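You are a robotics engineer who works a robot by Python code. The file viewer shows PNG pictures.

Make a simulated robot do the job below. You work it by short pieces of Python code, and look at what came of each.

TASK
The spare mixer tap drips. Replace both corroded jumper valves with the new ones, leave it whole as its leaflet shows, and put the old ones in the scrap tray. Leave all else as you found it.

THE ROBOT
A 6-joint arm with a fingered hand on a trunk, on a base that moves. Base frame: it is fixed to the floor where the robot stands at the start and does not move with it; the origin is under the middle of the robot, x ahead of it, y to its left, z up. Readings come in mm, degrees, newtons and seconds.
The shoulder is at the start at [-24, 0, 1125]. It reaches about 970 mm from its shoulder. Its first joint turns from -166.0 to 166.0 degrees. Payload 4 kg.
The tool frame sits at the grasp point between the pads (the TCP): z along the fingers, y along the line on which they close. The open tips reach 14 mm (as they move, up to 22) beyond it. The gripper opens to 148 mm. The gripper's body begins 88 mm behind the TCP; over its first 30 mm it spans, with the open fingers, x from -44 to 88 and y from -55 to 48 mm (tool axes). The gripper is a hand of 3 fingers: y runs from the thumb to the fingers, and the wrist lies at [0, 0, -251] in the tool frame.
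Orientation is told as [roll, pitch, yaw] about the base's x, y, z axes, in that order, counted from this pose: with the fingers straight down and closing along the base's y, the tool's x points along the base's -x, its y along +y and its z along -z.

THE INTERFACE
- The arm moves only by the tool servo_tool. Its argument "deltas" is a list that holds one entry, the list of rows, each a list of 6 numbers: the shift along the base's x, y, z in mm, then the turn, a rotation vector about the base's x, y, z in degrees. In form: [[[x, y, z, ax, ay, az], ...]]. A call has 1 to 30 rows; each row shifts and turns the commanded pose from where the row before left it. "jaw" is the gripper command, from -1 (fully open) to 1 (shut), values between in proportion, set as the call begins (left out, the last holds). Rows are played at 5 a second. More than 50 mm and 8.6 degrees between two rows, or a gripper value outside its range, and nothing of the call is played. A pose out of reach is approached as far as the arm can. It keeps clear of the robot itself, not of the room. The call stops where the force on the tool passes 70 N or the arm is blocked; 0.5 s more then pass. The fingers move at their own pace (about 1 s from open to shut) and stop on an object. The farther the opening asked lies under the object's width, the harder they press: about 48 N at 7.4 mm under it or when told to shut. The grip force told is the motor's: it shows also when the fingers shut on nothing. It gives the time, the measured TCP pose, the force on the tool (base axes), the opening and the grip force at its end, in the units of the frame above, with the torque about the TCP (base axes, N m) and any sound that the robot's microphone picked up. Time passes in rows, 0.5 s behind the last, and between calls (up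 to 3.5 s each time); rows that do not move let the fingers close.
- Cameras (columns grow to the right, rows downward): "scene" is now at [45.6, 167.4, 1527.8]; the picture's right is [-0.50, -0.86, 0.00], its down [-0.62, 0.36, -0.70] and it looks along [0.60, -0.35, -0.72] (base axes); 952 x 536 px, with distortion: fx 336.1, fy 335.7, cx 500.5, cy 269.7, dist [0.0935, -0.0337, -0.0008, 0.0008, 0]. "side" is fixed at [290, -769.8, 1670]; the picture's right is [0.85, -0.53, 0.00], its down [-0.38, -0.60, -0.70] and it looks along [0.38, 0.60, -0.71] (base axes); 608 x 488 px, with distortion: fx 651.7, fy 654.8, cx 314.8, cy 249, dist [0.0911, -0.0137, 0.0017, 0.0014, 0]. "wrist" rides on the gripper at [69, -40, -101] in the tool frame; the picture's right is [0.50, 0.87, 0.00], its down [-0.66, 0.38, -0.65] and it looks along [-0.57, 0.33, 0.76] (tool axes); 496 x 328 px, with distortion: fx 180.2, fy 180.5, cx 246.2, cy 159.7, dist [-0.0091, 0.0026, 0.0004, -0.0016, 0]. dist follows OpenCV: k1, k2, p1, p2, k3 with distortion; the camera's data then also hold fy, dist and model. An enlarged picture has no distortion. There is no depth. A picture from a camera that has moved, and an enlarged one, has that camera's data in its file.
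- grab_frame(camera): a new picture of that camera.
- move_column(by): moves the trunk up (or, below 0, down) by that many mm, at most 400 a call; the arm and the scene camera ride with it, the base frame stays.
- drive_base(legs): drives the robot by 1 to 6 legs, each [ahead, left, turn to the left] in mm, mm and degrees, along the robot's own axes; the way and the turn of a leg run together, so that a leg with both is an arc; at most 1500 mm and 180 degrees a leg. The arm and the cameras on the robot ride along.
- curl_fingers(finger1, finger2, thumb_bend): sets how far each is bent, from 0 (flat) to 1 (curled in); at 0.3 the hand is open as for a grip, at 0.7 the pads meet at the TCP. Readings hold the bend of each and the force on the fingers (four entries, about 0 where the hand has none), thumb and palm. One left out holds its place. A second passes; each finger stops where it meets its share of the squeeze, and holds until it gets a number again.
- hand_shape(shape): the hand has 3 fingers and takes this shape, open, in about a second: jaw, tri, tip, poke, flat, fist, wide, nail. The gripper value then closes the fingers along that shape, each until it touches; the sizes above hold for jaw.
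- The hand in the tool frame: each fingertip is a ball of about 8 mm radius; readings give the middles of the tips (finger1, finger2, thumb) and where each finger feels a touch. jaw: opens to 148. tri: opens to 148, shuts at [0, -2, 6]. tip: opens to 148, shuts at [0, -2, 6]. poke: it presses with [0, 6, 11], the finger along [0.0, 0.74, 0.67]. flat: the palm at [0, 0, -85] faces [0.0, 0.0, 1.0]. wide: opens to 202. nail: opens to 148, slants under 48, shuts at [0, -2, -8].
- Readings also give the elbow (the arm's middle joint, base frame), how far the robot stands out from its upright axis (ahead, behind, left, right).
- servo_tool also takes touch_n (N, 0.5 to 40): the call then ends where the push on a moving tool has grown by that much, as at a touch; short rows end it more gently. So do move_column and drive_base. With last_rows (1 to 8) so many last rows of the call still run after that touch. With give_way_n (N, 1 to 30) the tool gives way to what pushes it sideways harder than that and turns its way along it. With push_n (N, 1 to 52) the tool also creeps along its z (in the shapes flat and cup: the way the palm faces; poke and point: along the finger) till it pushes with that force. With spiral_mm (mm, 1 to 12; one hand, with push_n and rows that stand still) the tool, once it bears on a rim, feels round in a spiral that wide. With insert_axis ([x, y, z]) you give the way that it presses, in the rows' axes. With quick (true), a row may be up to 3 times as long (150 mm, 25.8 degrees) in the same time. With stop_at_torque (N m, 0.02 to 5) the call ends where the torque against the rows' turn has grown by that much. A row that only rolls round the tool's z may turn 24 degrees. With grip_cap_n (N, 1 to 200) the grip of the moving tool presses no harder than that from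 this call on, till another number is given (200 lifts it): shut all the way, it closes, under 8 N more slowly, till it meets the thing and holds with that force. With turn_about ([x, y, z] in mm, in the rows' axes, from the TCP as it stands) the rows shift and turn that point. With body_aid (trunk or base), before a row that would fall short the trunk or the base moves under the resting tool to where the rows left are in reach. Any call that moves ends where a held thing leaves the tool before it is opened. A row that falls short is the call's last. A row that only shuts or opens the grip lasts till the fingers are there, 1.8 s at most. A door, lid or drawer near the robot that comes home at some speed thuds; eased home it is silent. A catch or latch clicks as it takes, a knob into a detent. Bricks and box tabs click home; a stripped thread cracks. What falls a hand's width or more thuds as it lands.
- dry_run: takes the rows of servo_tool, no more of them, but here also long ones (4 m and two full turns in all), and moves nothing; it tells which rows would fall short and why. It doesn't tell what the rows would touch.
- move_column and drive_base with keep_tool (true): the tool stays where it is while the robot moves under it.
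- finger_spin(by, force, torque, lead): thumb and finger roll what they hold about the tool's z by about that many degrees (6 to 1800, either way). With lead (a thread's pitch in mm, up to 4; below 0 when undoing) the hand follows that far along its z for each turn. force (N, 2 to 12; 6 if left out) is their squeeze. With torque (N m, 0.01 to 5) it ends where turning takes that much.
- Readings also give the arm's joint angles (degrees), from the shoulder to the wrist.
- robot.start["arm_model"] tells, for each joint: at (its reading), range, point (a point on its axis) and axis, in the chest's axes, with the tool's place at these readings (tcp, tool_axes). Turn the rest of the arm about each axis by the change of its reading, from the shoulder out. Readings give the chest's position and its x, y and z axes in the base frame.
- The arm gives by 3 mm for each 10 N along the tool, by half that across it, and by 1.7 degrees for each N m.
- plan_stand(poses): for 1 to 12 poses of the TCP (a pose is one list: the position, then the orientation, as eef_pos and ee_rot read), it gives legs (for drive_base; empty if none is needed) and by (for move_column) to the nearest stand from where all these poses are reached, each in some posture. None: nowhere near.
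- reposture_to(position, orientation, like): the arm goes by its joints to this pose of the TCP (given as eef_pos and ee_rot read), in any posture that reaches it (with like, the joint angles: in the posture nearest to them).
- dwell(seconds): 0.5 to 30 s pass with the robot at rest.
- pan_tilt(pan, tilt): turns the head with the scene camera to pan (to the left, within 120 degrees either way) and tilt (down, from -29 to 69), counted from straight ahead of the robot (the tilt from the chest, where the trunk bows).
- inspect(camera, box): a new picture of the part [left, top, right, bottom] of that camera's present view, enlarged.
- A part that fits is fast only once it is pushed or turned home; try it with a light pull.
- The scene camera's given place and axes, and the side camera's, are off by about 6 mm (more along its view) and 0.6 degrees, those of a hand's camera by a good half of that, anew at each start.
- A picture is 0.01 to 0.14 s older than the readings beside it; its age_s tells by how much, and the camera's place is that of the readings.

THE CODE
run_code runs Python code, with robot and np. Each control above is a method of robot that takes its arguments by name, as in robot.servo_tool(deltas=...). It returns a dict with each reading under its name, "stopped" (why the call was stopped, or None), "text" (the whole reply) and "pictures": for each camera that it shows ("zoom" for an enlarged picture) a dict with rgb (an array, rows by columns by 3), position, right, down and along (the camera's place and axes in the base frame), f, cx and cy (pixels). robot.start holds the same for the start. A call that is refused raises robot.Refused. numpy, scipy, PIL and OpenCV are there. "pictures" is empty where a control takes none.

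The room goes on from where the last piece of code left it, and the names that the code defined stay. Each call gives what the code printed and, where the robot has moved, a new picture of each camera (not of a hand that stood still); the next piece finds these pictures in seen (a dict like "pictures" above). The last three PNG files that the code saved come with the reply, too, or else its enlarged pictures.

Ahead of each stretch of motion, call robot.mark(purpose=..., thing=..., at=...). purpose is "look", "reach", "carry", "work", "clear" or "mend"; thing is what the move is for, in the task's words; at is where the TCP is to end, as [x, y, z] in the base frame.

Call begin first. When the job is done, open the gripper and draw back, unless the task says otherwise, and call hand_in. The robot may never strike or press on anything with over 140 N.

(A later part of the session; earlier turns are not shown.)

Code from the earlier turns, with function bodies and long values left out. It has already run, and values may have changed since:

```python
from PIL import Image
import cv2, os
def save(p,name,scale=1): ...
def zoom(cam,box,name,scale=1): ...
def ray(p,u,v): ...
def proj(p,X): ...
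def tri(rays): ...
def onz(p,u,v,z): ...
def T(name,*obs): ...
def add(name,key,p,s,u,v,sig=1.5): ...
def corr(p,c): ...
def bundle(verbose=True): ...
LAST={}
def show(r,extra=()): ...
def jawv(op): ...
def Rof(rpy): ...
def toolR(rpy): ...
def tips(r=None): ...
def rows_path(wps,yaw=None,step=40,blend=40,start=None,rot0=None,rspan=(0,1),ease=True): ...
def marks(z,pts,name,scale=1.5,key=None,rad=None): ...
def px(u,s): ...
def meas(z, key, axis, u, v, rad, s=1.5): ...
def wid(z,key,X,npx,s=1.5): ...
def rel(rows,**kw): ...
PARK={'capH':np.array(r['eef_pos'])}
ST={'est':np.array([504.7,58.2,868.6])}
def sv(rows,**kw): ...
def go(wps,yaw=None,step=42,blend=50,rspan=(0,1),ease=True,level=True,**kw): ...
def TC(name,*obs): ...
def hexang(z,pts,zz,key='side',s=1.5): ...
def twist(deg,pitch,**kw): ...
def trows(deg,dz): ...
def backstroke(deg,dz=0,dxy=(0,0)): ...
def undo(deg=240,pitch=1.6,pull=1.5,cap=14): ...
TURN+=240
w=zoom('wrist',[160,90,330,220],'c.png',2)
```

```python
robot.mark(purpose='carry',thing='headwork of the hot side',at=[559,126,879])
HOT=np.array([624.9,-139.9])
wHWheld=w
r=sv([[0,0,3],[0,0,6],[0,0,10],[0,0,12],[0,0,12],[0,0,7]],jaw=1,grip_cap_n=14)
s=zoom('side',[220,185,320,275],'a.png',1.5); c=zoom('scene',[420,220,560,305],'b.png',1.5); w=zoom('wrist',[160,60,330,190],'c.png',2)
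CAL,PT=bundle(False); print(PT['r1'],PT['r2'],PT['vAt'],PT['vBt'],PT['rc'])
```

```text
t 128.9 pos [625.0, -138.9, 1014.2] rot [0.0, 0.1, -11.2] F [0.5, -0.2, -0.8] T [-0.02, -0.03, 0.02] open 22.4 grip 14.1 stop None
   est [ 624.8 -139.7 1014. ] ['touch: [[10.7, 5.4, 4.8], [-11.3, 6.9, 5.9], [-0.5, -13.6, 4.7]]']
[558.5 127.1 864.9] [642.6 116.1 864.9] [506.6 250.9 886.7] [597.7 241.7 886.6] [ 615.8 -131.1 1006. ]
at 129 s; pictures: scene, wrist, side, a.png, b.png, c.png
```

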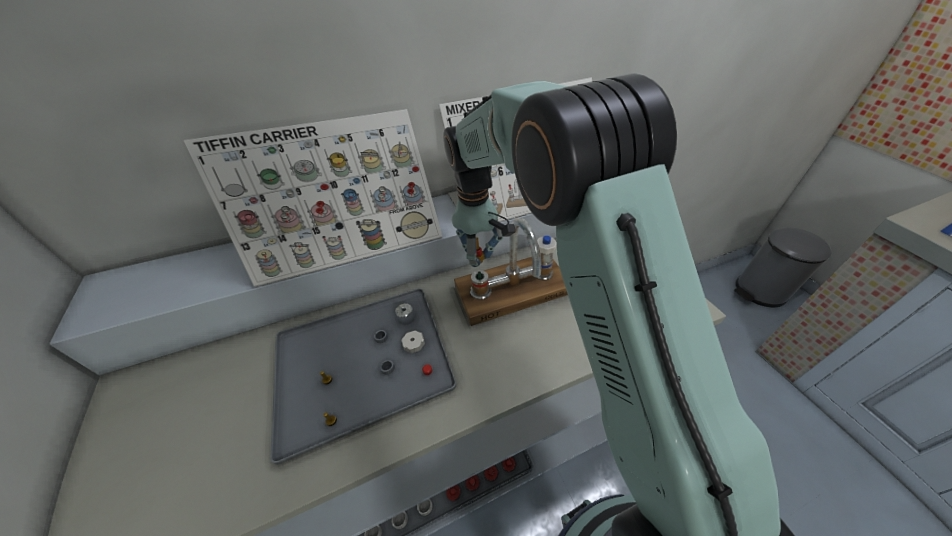

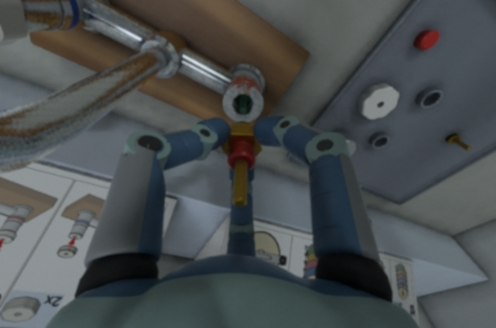

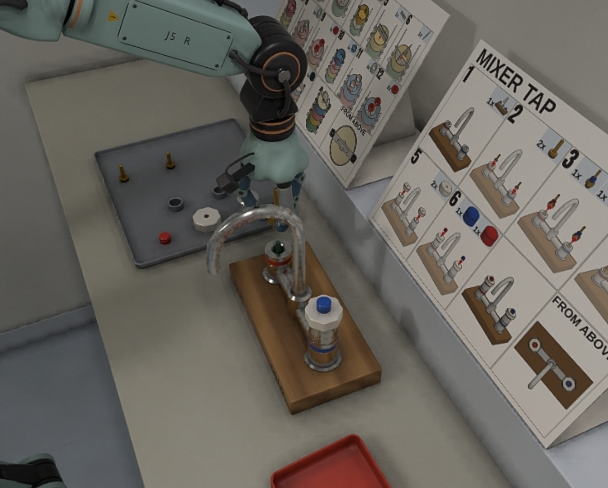

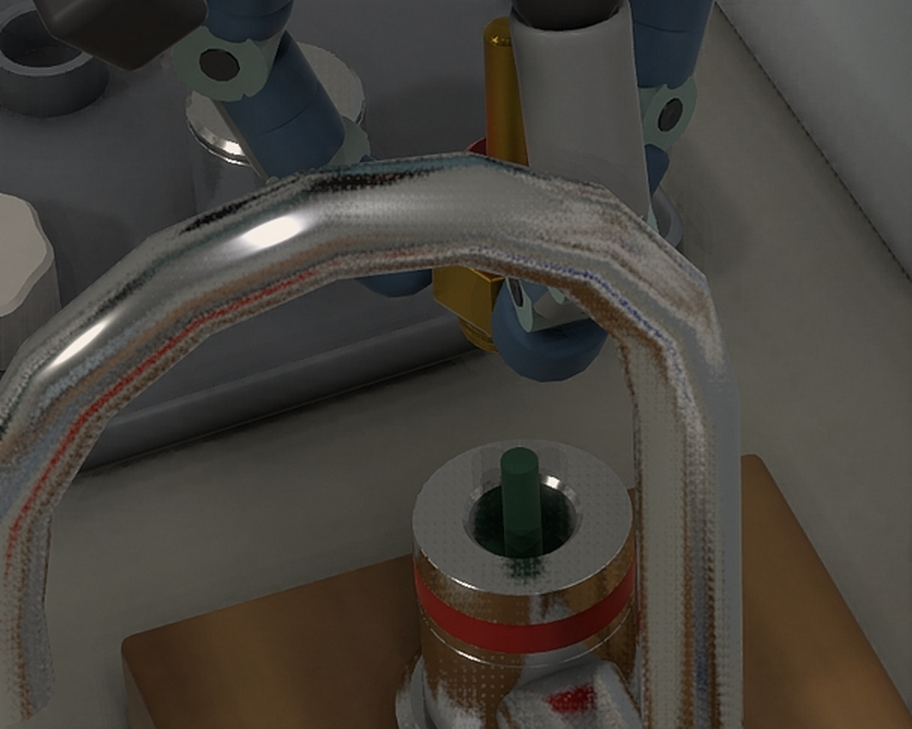

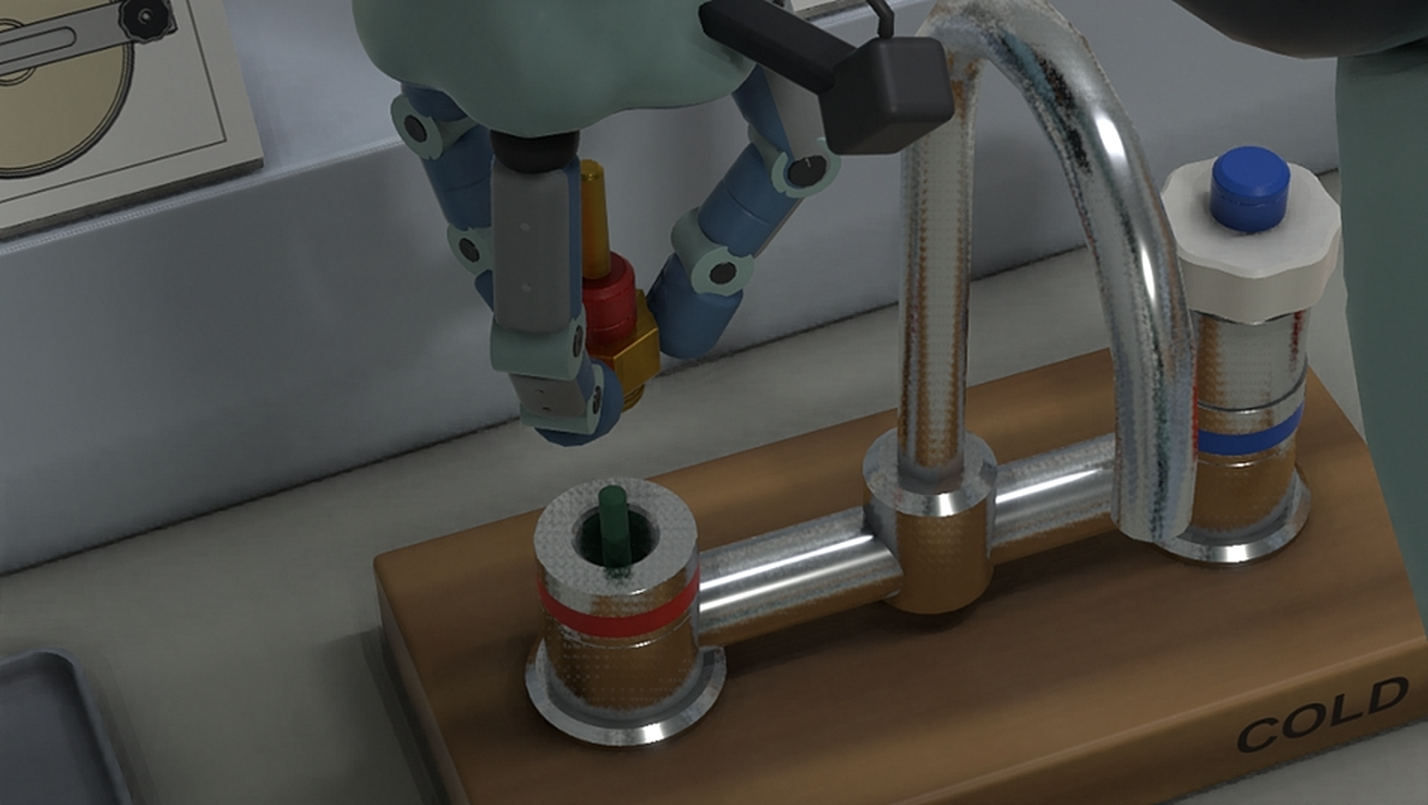

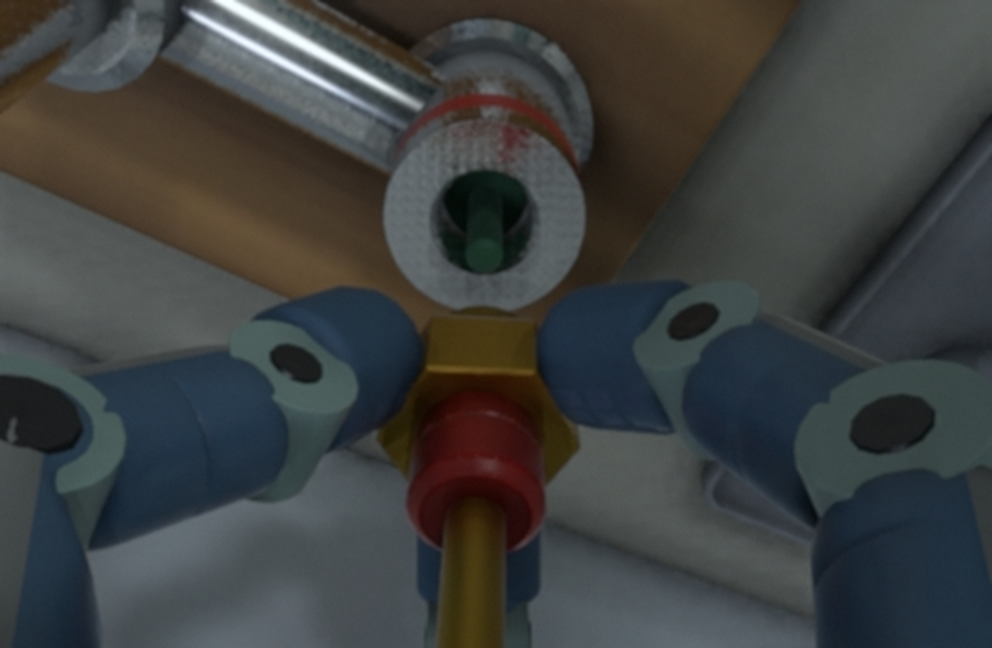

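```python
sBodyH=s; cBodyH=c; wHWup=w
RING1=np.array([558.7,126.8])
r=go([[615,-90,1030],[*RING1,1000],[*RING1,893]],yaw=-90,blend=80,rspan=(0,0.85))
s=zoom('side',[125,150,225,235],'a.png',1.5); w=zoom('wrist',[160,60,330,190],'c.png',2)
```

```text
t 131.8 pos [559.2, 126.5, 891.9] rot [0.0, 0.2, -89.9] F [0.2, -0.4, -1.7] T [-0.02, 0.02, -0.03] open 22.4 grip 14.3 stop None
   est [558.9 126.7 892.7] ['touch: [[11.2, 6.4, 4.7], [-11.0, 5.7, 6.1], [0.6, -13.2, 4.8]]']
at 132 s; pictures: scene, wrist, side, a.png, c.png
```

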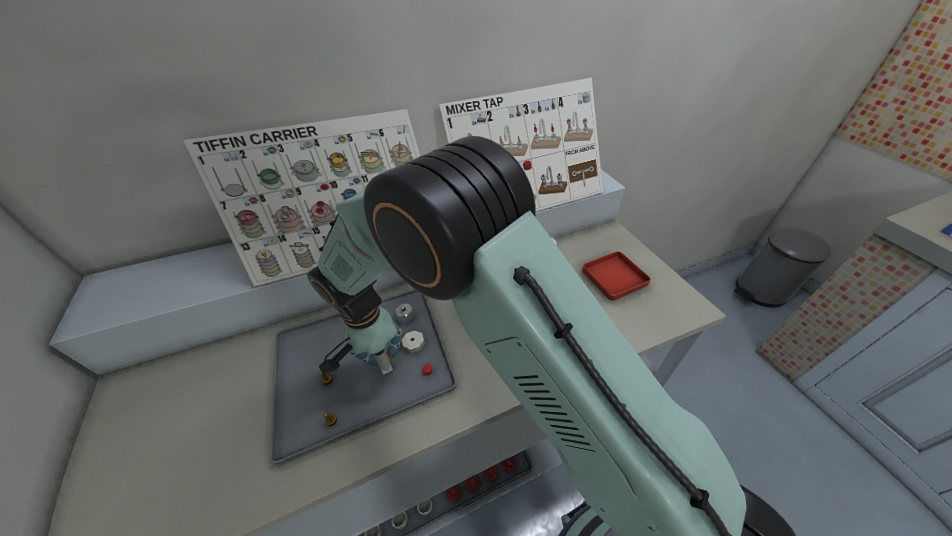

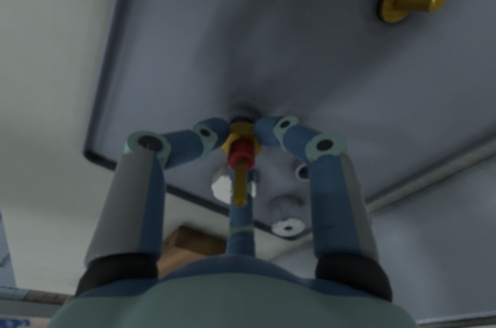

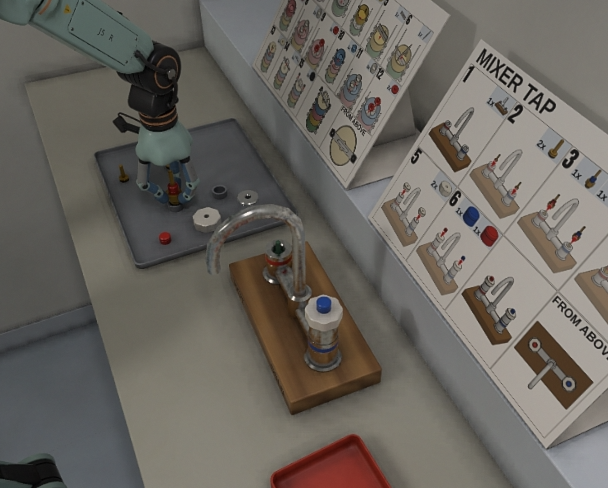

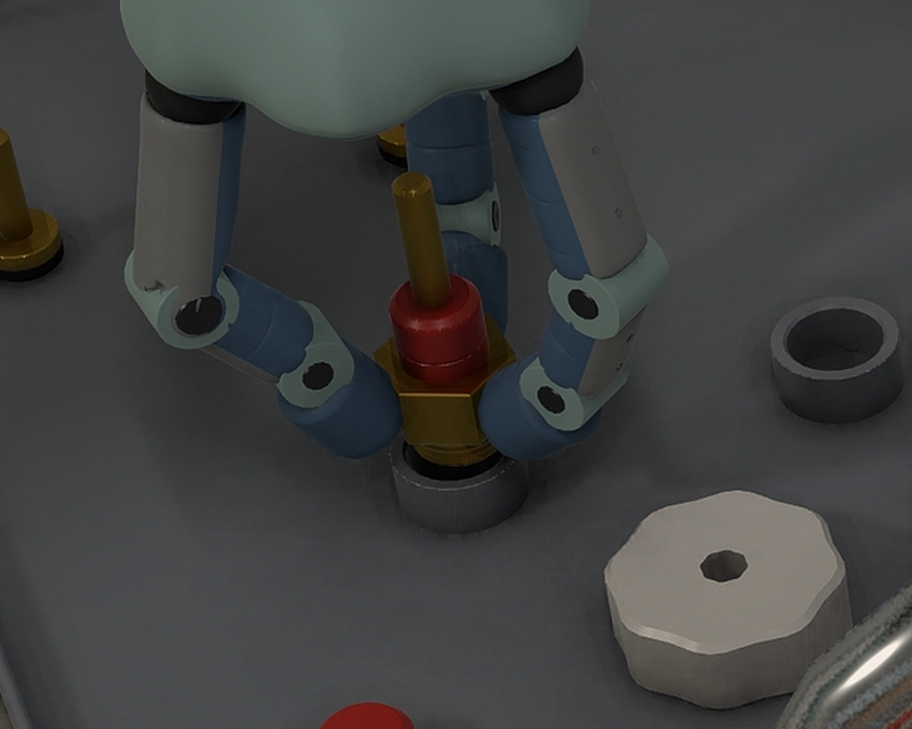

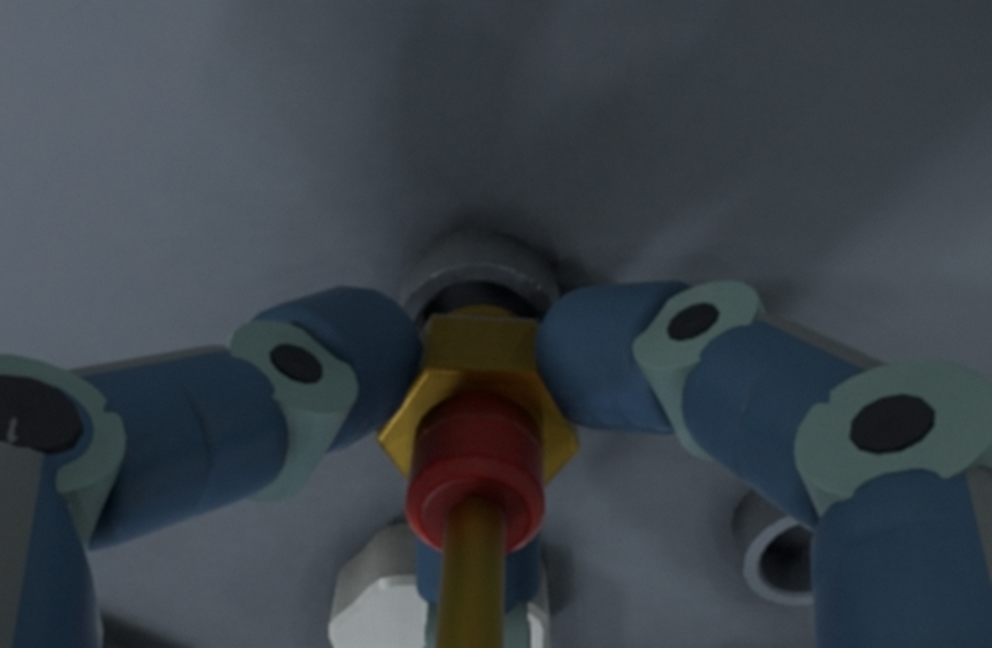

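```python
r=sv([[0,0,-3]]*3+[[0,0,-1]]*9,touch_n=2.5)
s=zoom('side',[125,150,225,235],'a.png',1.5)
if r['stopped'] and r['eef_pos'][2]<881:
    PARK['hwH']=ST['est'].copy()
    robot.mark(purpose='clear',thing='headwork of the hot side',at=[559,127,960])
    r=sv([[0,0,0.5],[0,0,0.5]],op=40)
    s=zoom('side',[125,150,225,235],'a.png',1.5); sHWring=s; wHWring=zoom('wrist',[160,90,330,220],'c.png',2)
    robot.mark(purpose='reach',thing='old jumper valve of the hot side',at=[625,-140,956])
    r=go([[*RING1,1010],[*HOT,1020],[*HOT,962]],op=30,blend=50)
    s=zoom('side',[230,195,330,285],'b.png',1.5); w=zoom('wrist',[180,90,310,190],'c.png',2)
```

```text
t 133.0 pos [559.0, 128.1, 888.0] rot [0.1, 0.0, -89.8] F [-0.9, 2.0, -0.6] T [0.03, 0.03, 0.01] open 22.6 grip 14.0 stop stopped in row 3: the force on the tool changed by as much as was asked; the commanded pose now lies on the row's line, as far along as the tool got
   est [558.9 127.1 888. ] ['touch: [[11.6, 5.6, 5.1], [-10.6, 7.1, 5.0], [0.3, -12.7, 4.8]]']
at 133 s; pictures: scene, wrist, side, a.png
```

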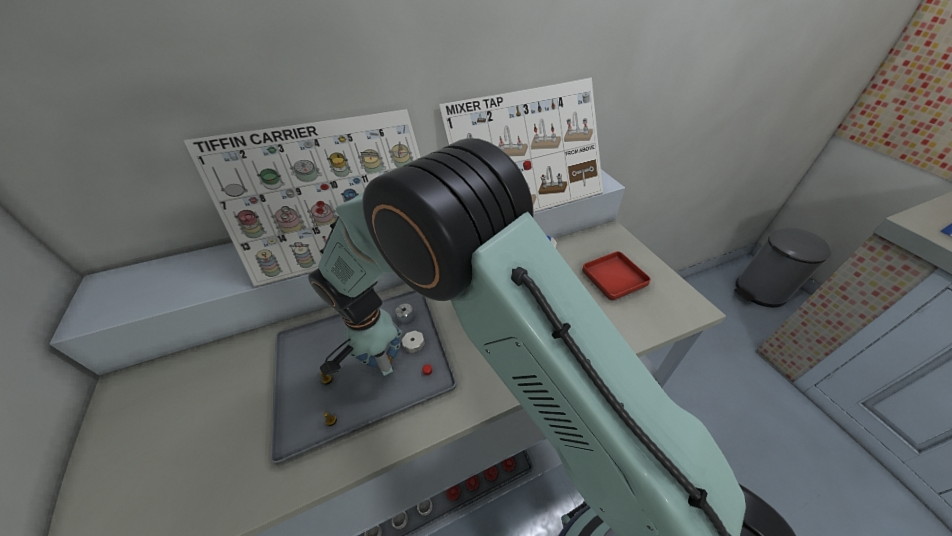

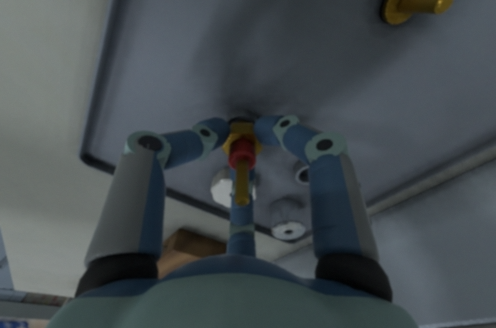

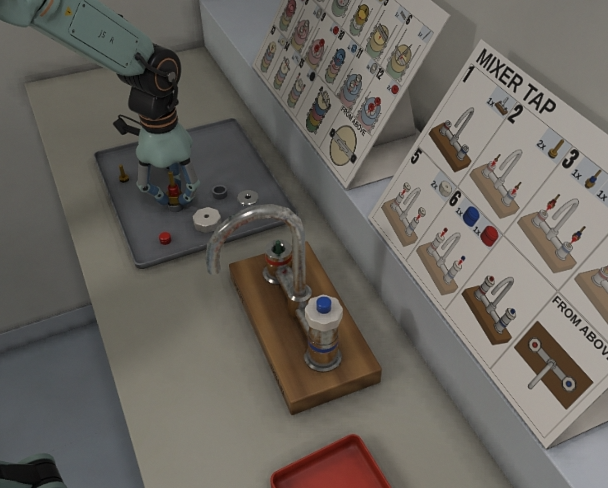

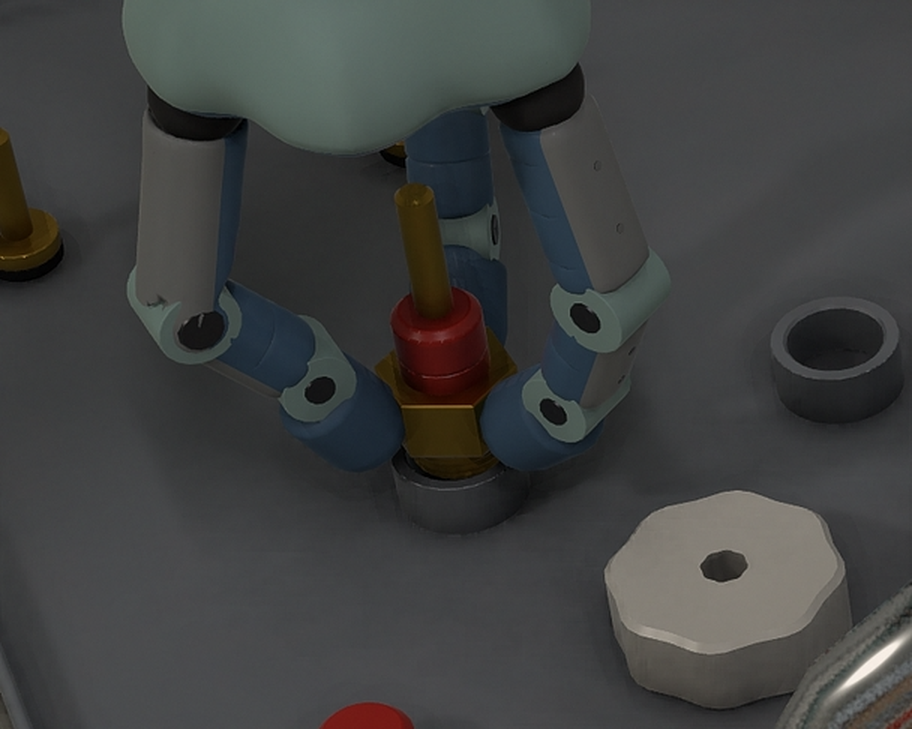

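```python
r=sv([[-0.4,1.3,0],[0,0,-2],[0,0,-2],[0,0,-2]]+[[0,0,-1]]*7,touch_n=3)
s=zoom('side',[125,150,225,235],'a.png',1.5); w=zoom('wrist',[160,90,330,220],'c.png',2)
```

```text
t 134.2 pos [559.1, 127.8, 888.2] rot [0.1, 0.0, -89.8] F [-0.8, 0.2, -1.0] T [-0.02, -0.01, 0.0] open 22.7 grip 13.9 stop stopped in row 3: the force on the tool changed by as much as was asked; the commanded pose now lies on the row's line, as far along as the tool got
   est [559.1 127.8 888.2] ['touch: [[12.1, 6.0, 4.8], [-11.0, 6.6, 4.5], [-0.1, -13.0, 5.3]]']
at 134 s; pictures: scene, wrist, side, a.png, c.png
```

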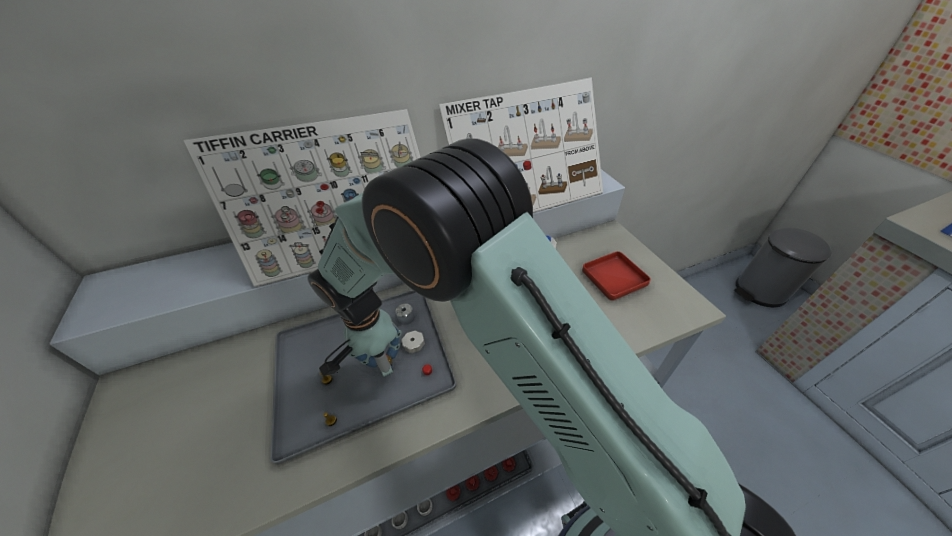

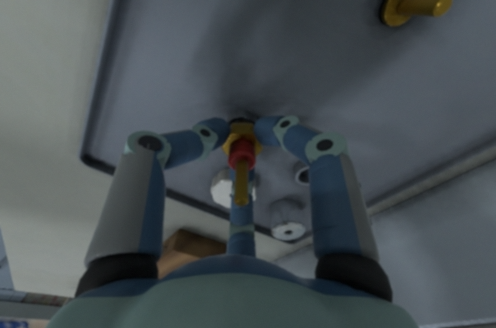

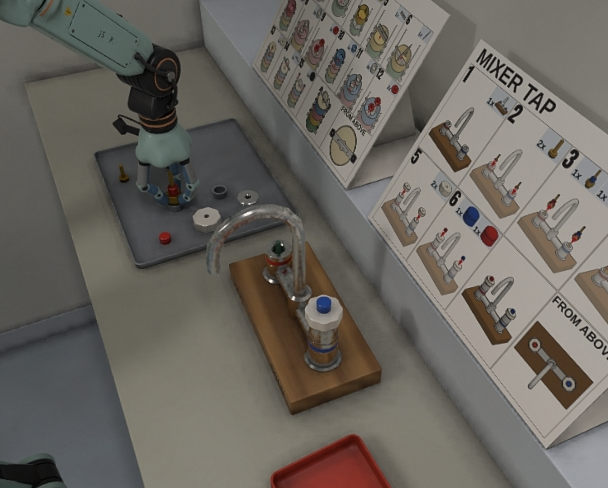

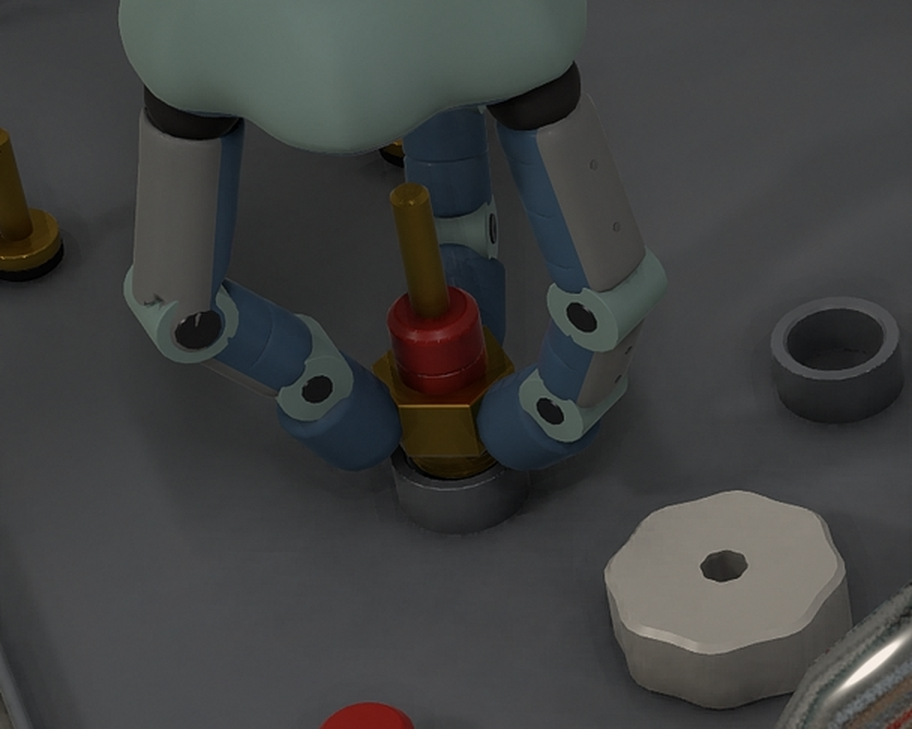

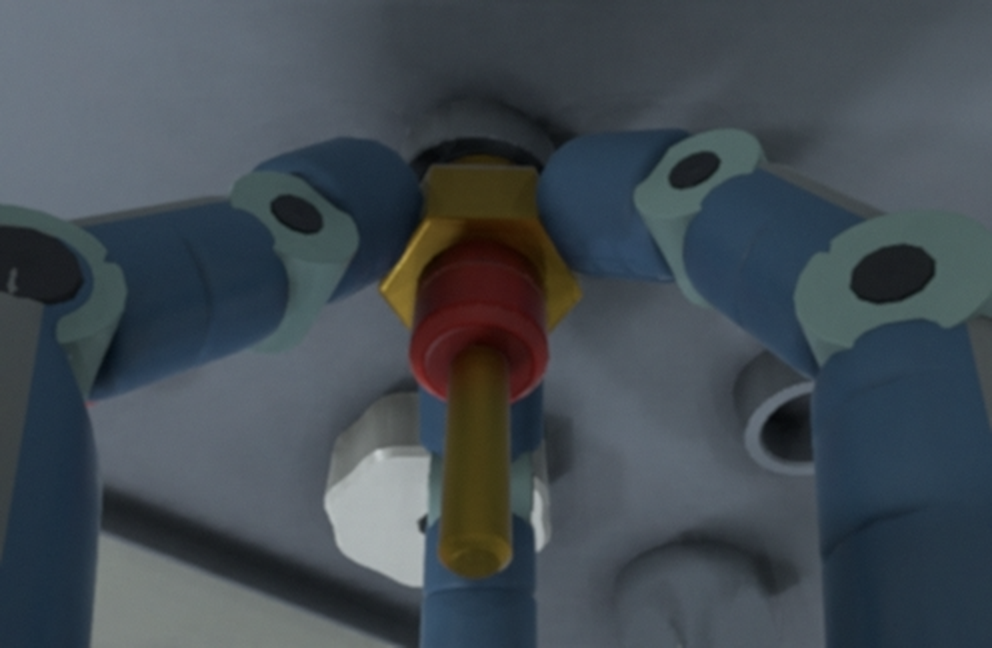

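```python
def circ(c,rad,n=48,a0=0):
    a=np.radians(a0)+np.linspace(0,2*np.pi,n+1); return np.c_[c[0]+rad*np.cos(a),c[1]+rad*np.sin(a),np.full(n+1,c[2])]
def overlay(z,key,curves,name,scale=1.5,crop=None,gain=1.0):
    a=np.array(Image.fromarray(np.clip(z['rgb']*gain,0,255).astype(np.uint8)).resize((int(z['rgb'].shape[1]*scale),int(z['rgb'].shape[0]*scale)),Image.LANCZOS)); q=corr(z,CAL[key])
    for C,col in curves:
        P=np.array([(proj(q,X)+.5)*scale-.5 for X in C])
        cv2.polylines(a,[np.round(P*16).astype(np.int32)],False,col,1,cv2.LINE_AA,4)
    if crop: a=a[int(crop[1]*scale):int(crop[3]*scale),int(crop[0]*scale):int(crop[2]*scale)]
    Image.fromarray(a).save(name)
G=(0,255,0);Y=(255,255,0);Cc=(0,255,255)
e=ST['est']; R1=PT['r1']
cur=[(circ(R1,14),G),(circ(R1,11),G),(circ(R1-[0,0,12],14),G)]
overlay(s,'side',cur,'a.png',4.5,(220,200,390,370),1.8)
w2_=zoom('wrist',[205,95,285,165],'c.png',2)
overlay(w2_,'wrist',cur,'b.png',2.5,None,1.8)
overlay(s,'side',[],'c.png',4.5,(220,200,390,370),1.8)
print(TC('tip',('side',s,1.5,409,194),('wrist',w,2,475,558)), e, LAST['eef_pos'])
```

```text
tip [559.5 126.4 934.7] [0.6 0.6]
[559.5 126.4 934.7] [559.1 127.8 888.2] [559.1, 127.8, 888.2]
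at 134 s; pictures: a.png, b.png, c.png
```

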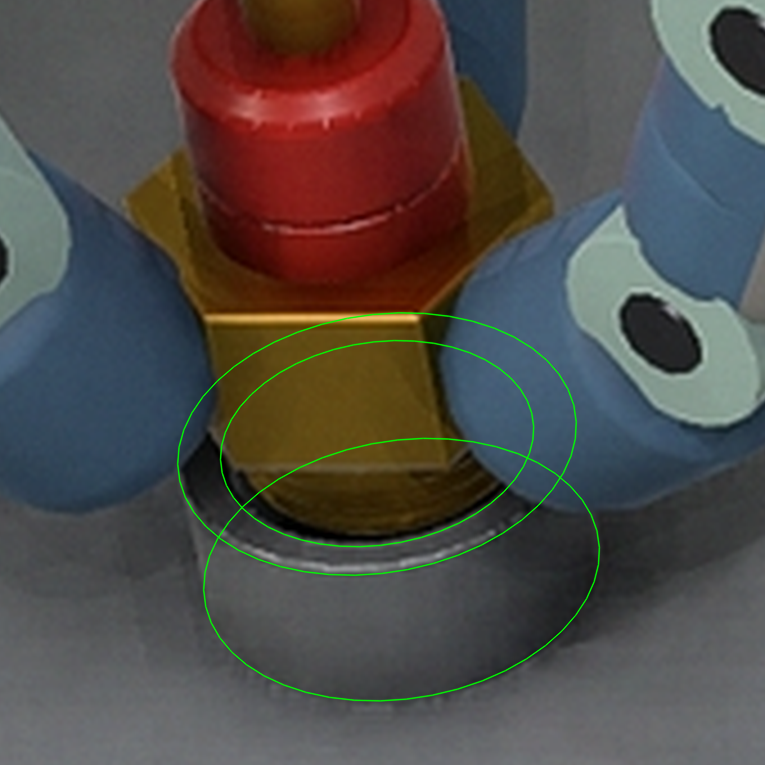

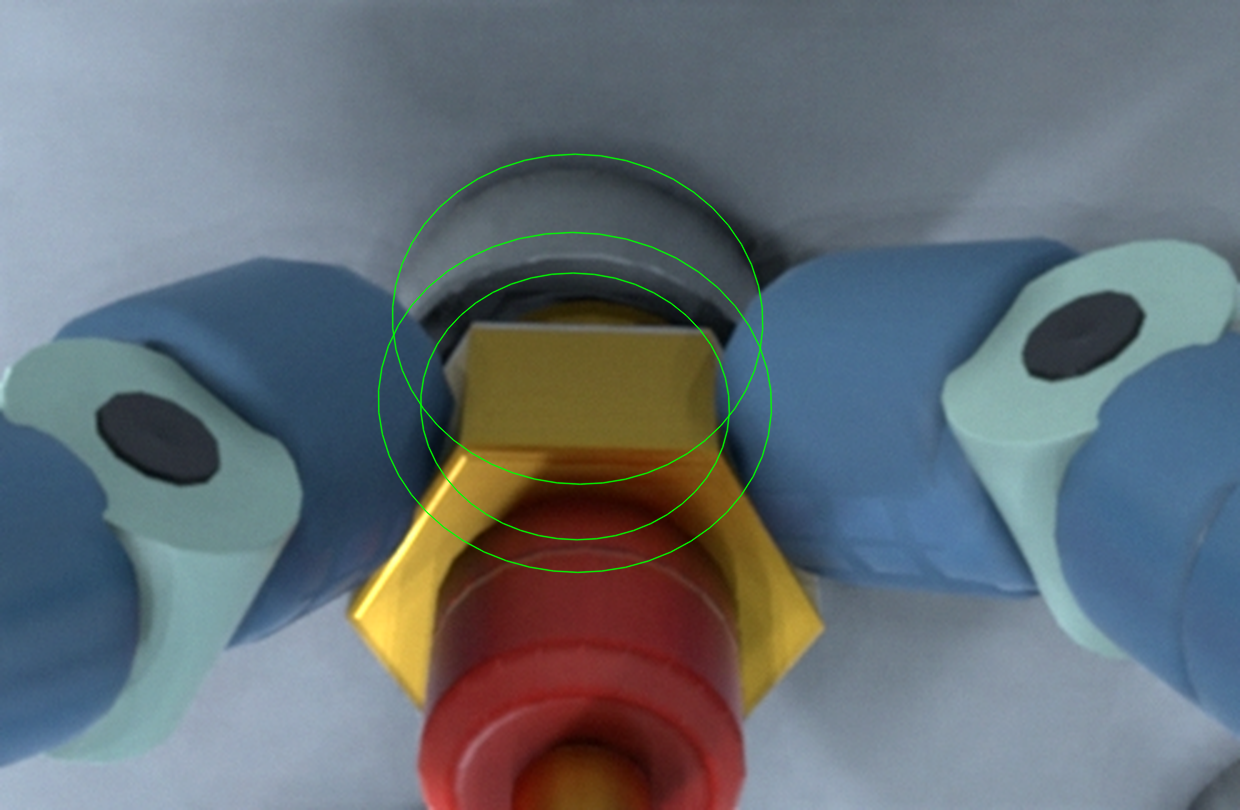

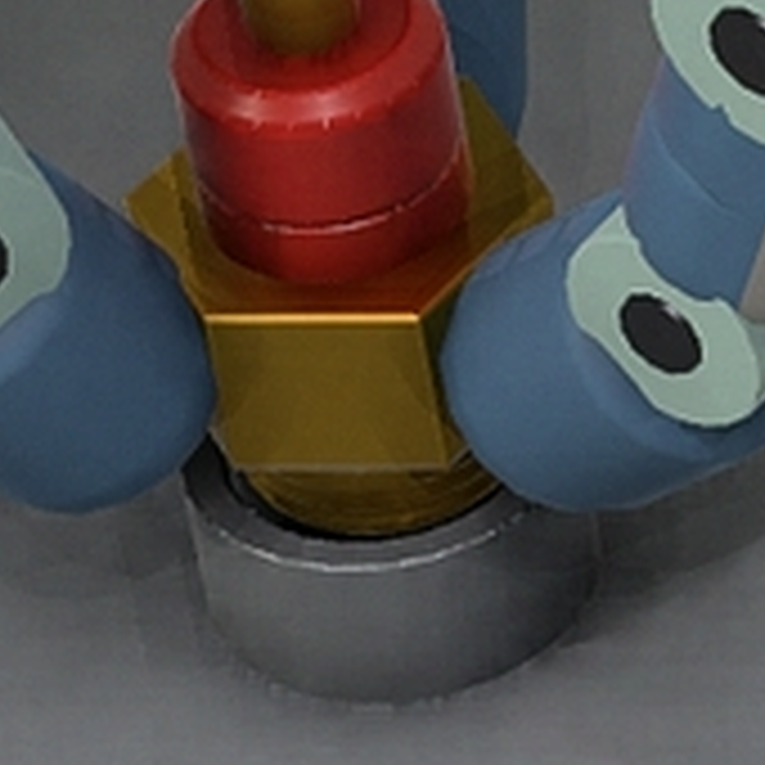

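```python
r=sv([[0,0,-1.5],[0,0,-2],[0,0,-2],[0,0,-2]]+[[0,0,-1]]*6,touch_n=4)
s=zoom('side',[125,150,225,235],'a.png',1.5); w=zoom('wrist',[160,90,330,220],'c.png',2)
```

```text
t 136.3 pos [558.5, 127.9, 880.5] rot [0.2, 0.0, -89.8] F [0.3, 0.3, 0.9] T [0.02, -0.02, 0.0] open 22.4 grip 14.1 stop stopped in row 8: the force on the tool changed by as much as was asked; the commanded pose now lies on the row's line, as far along as the tool got
   est [558.9 127.8 880.5] ['touch: [[11.4, 6.6, 5.1], [-11.5, 6.8, 5.1], [0.1, -13.1, 5.1]]']
at 136 s; pictures: scene, wrist, side, a.png, c.png
```

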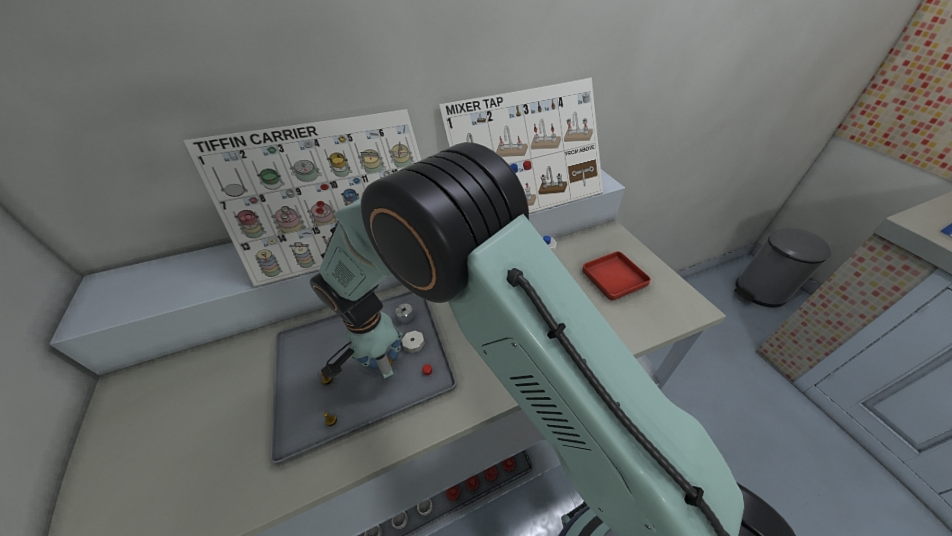

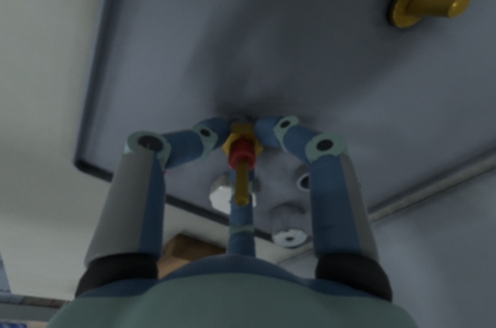

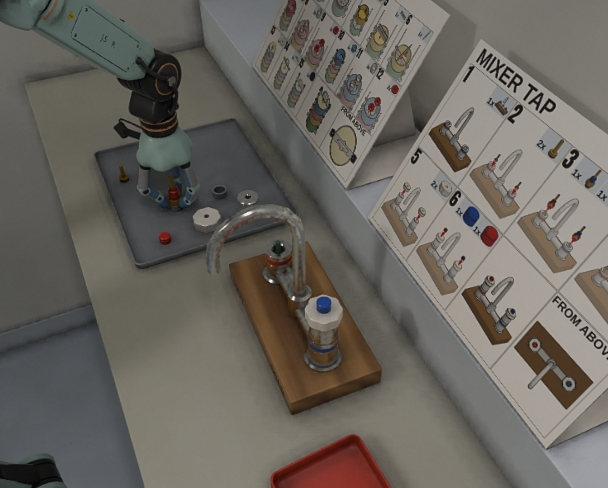

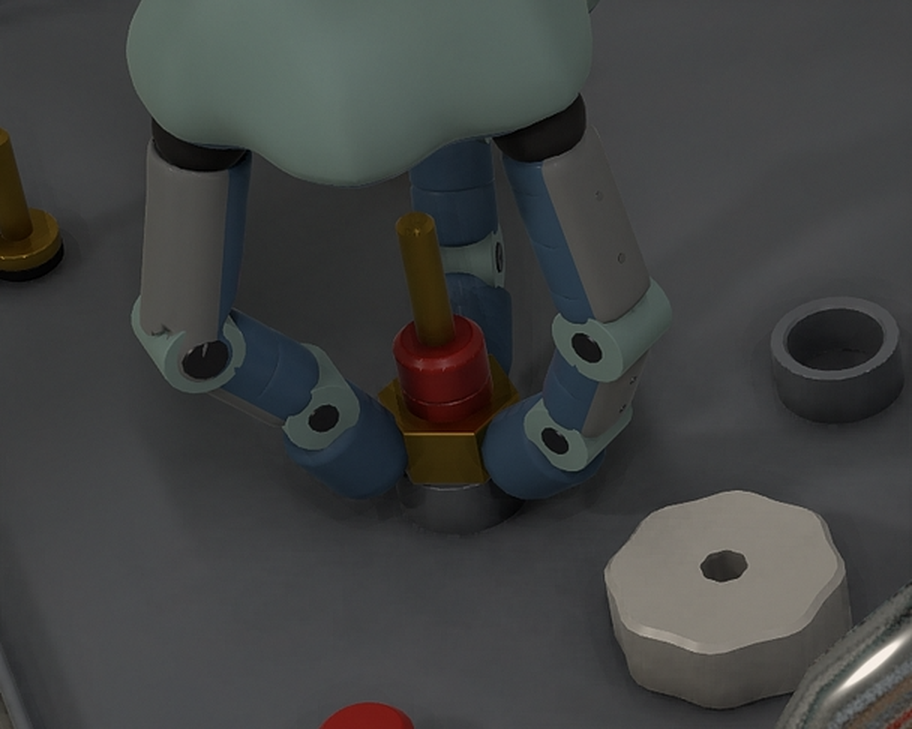

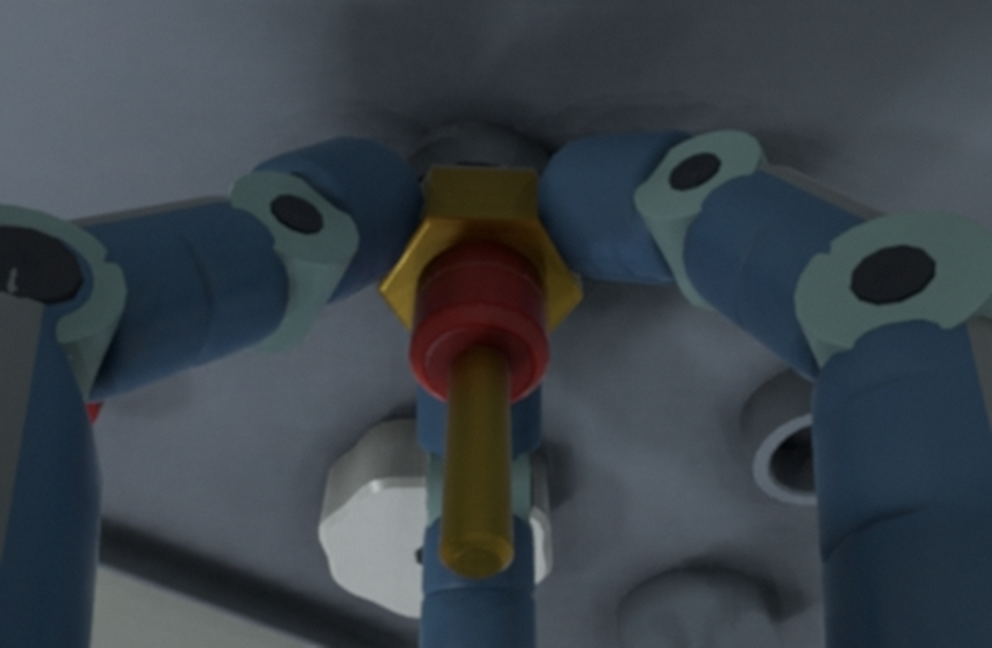

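```python
PARK['hwH']=ST['est'].copy()
robot.mark(purpose='clear',thing='headwork of the hot side',at=[559,128,960])
r=sv([[0,0,0],[0,0,0.5]],op=40)
s=zoom('side',[125,150,225,235],'a.png',1.5); sHWring=s; wHWring=zoom('wrist',[160,90,330,220],'c.png',2)
robot.mark(purpose='reach',thing='old jumper valve of the hot side',at=[625,-140,956])
r=go([[558.9,127.8,1010],[*HOT,1020],[*HOT,956.3]],op=36,blend=50)
s=zoom('side',[230,195,330,285],'b.png',1.5); w=zoom('wrist',[180,90,310,190],'c.png',2)
```

```text
t 137.8 pos [558.5, 127.9, 880.2] rot [0.2, 0.0, -89.8] F [0.1, 0.2, -0.4] T [-0.02, 0.02, 0.0] open 41.3 grip 0.1 stop None
   est [558.8 127.9 880.8] []
t 140.5 pos [625.5, -139.2, 954.9] rot [0.1, 0.0, -89.8] F [0.3, -0.2, 0.1] T [-0.04, 0.04, -0.01] open 35.6 grip 0.0 stop None
   est [ 625.1 -139.7  955.9] []
at 140 s; pictures: scene, wrist, side, a.png, b.png, c.png
```

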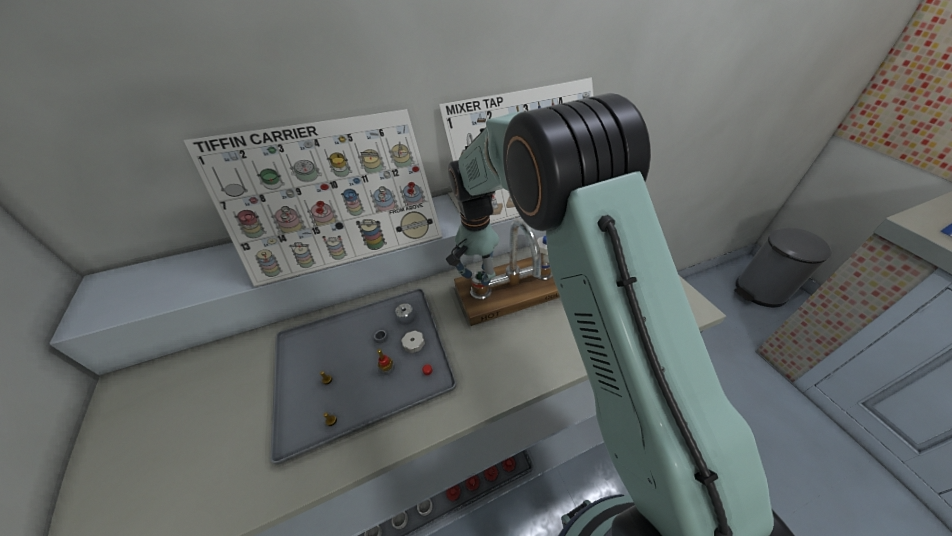

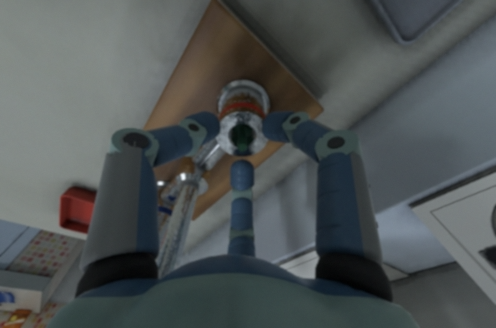

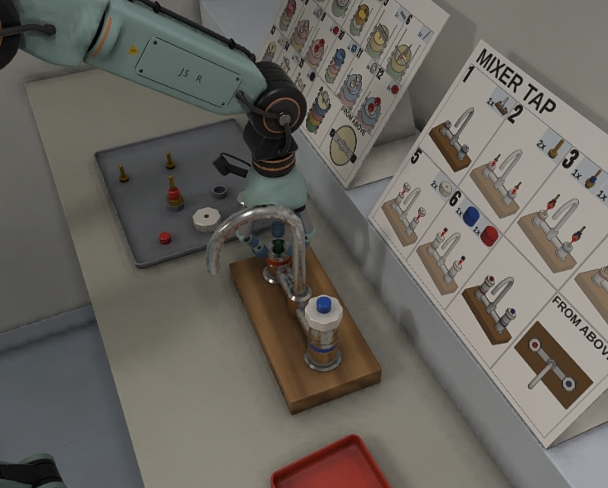

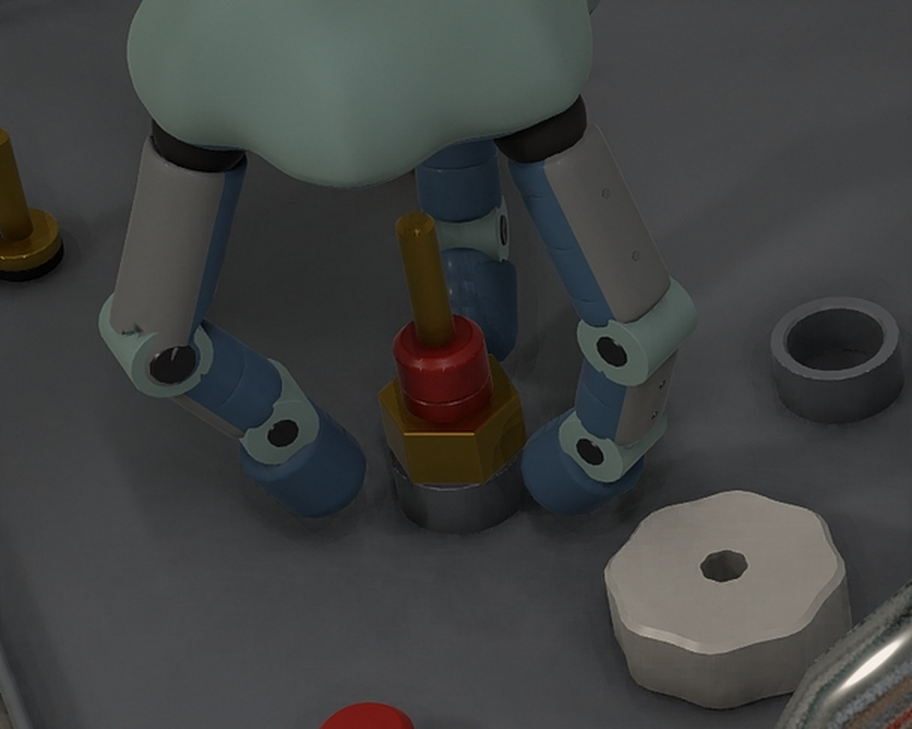

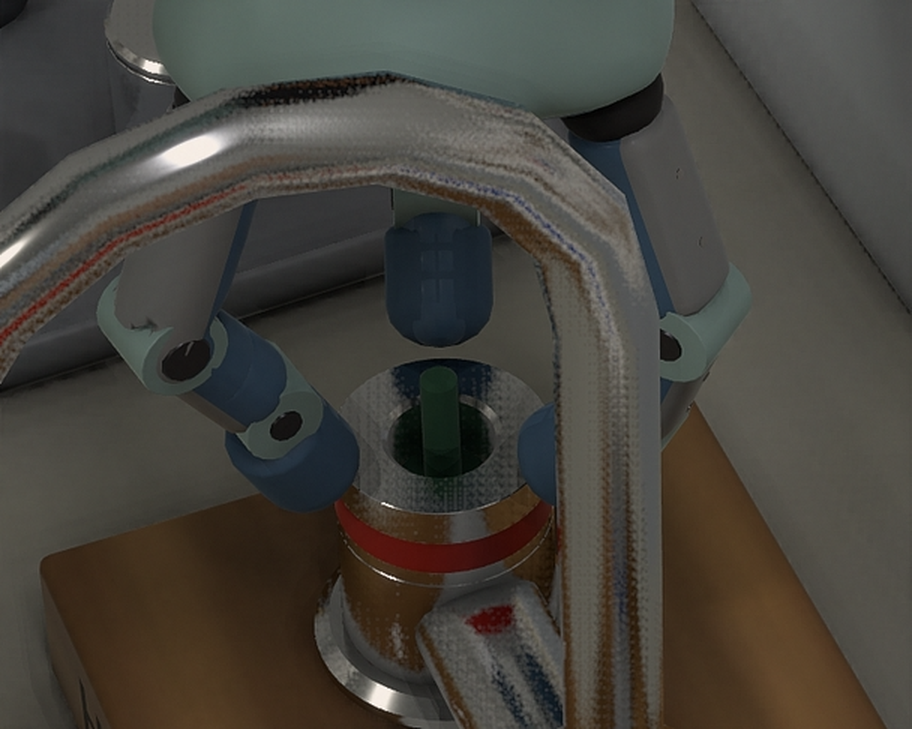

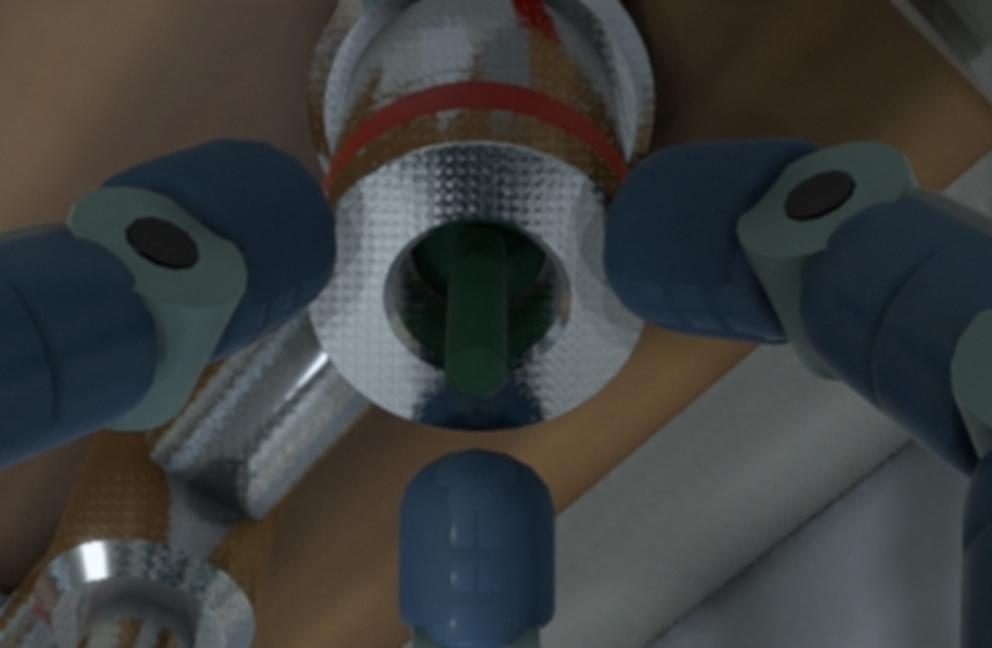

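```python
wOldH=w; sOldH=s
robot.mark(purpose='carry',thing='old jumper valve of the hot side',at=[515,-465,885])
r=sv([[0,0,0]]*3,jaw=1,grip_cap_n=8)
print(r['fingertips'],r['finger forces'])
wOldHg=zoom('wrist',[180,90,310,190],'a.png',2)
r=sv([[0,0,1],[0,0,2],[0,0,4]]+[[0,0,5]]*5,touch_n=6)
print(r['fingertips'],r['finger forces'])
s=zoom('side',[230,195,330,285],'b.png',1.5); w=zoom('wrist',[180,90,310,190],'c.png',2)
```

```text
t 142.2 pos [624.6, -139.4, 955.3] rot [0.2, 0.0, -89.8] F [-0.1, 0.2, -0.7] T [0.0, 0.0, 0.0] open 14.3 grip 0.0 stop None
   est [ 624.9 -139.6  955.7] ['mean force: [0.04, -0.47, 0.55]']
[[10.3, 6.4, 5.2], [-10.9, 6.5, 5.2], [-0.1, -11.7, 4.3]] [0.0, 0.0, 0.0, 0.0, 0.0, 0.1]
t 144.4 pos [625.8, -137.9, 988.1] rot [0.2, 0.0, -89.8] F [-0.1, 0.0, 0.3] T [0.0, 0.01, 0.01] open 9.7 grip 7.8 stop None
   est [ 625.2 -139.1  987.8] ['touch: [[2.9, 2.3, 3.6], [-2.5, 1.0, 4.7], [-0.1, -3.7, 4.4]]']
[[8.4, 5.0, 3.6], [-8.3, 3.6, 4.5], [-0.4, -9.6, 4.1]] [5.0, 5.1, 0.1, 0.1, 4.5, 0.1]
at 144 s; pictures: scene, wrist, side, a.png, b.png, c.png
```

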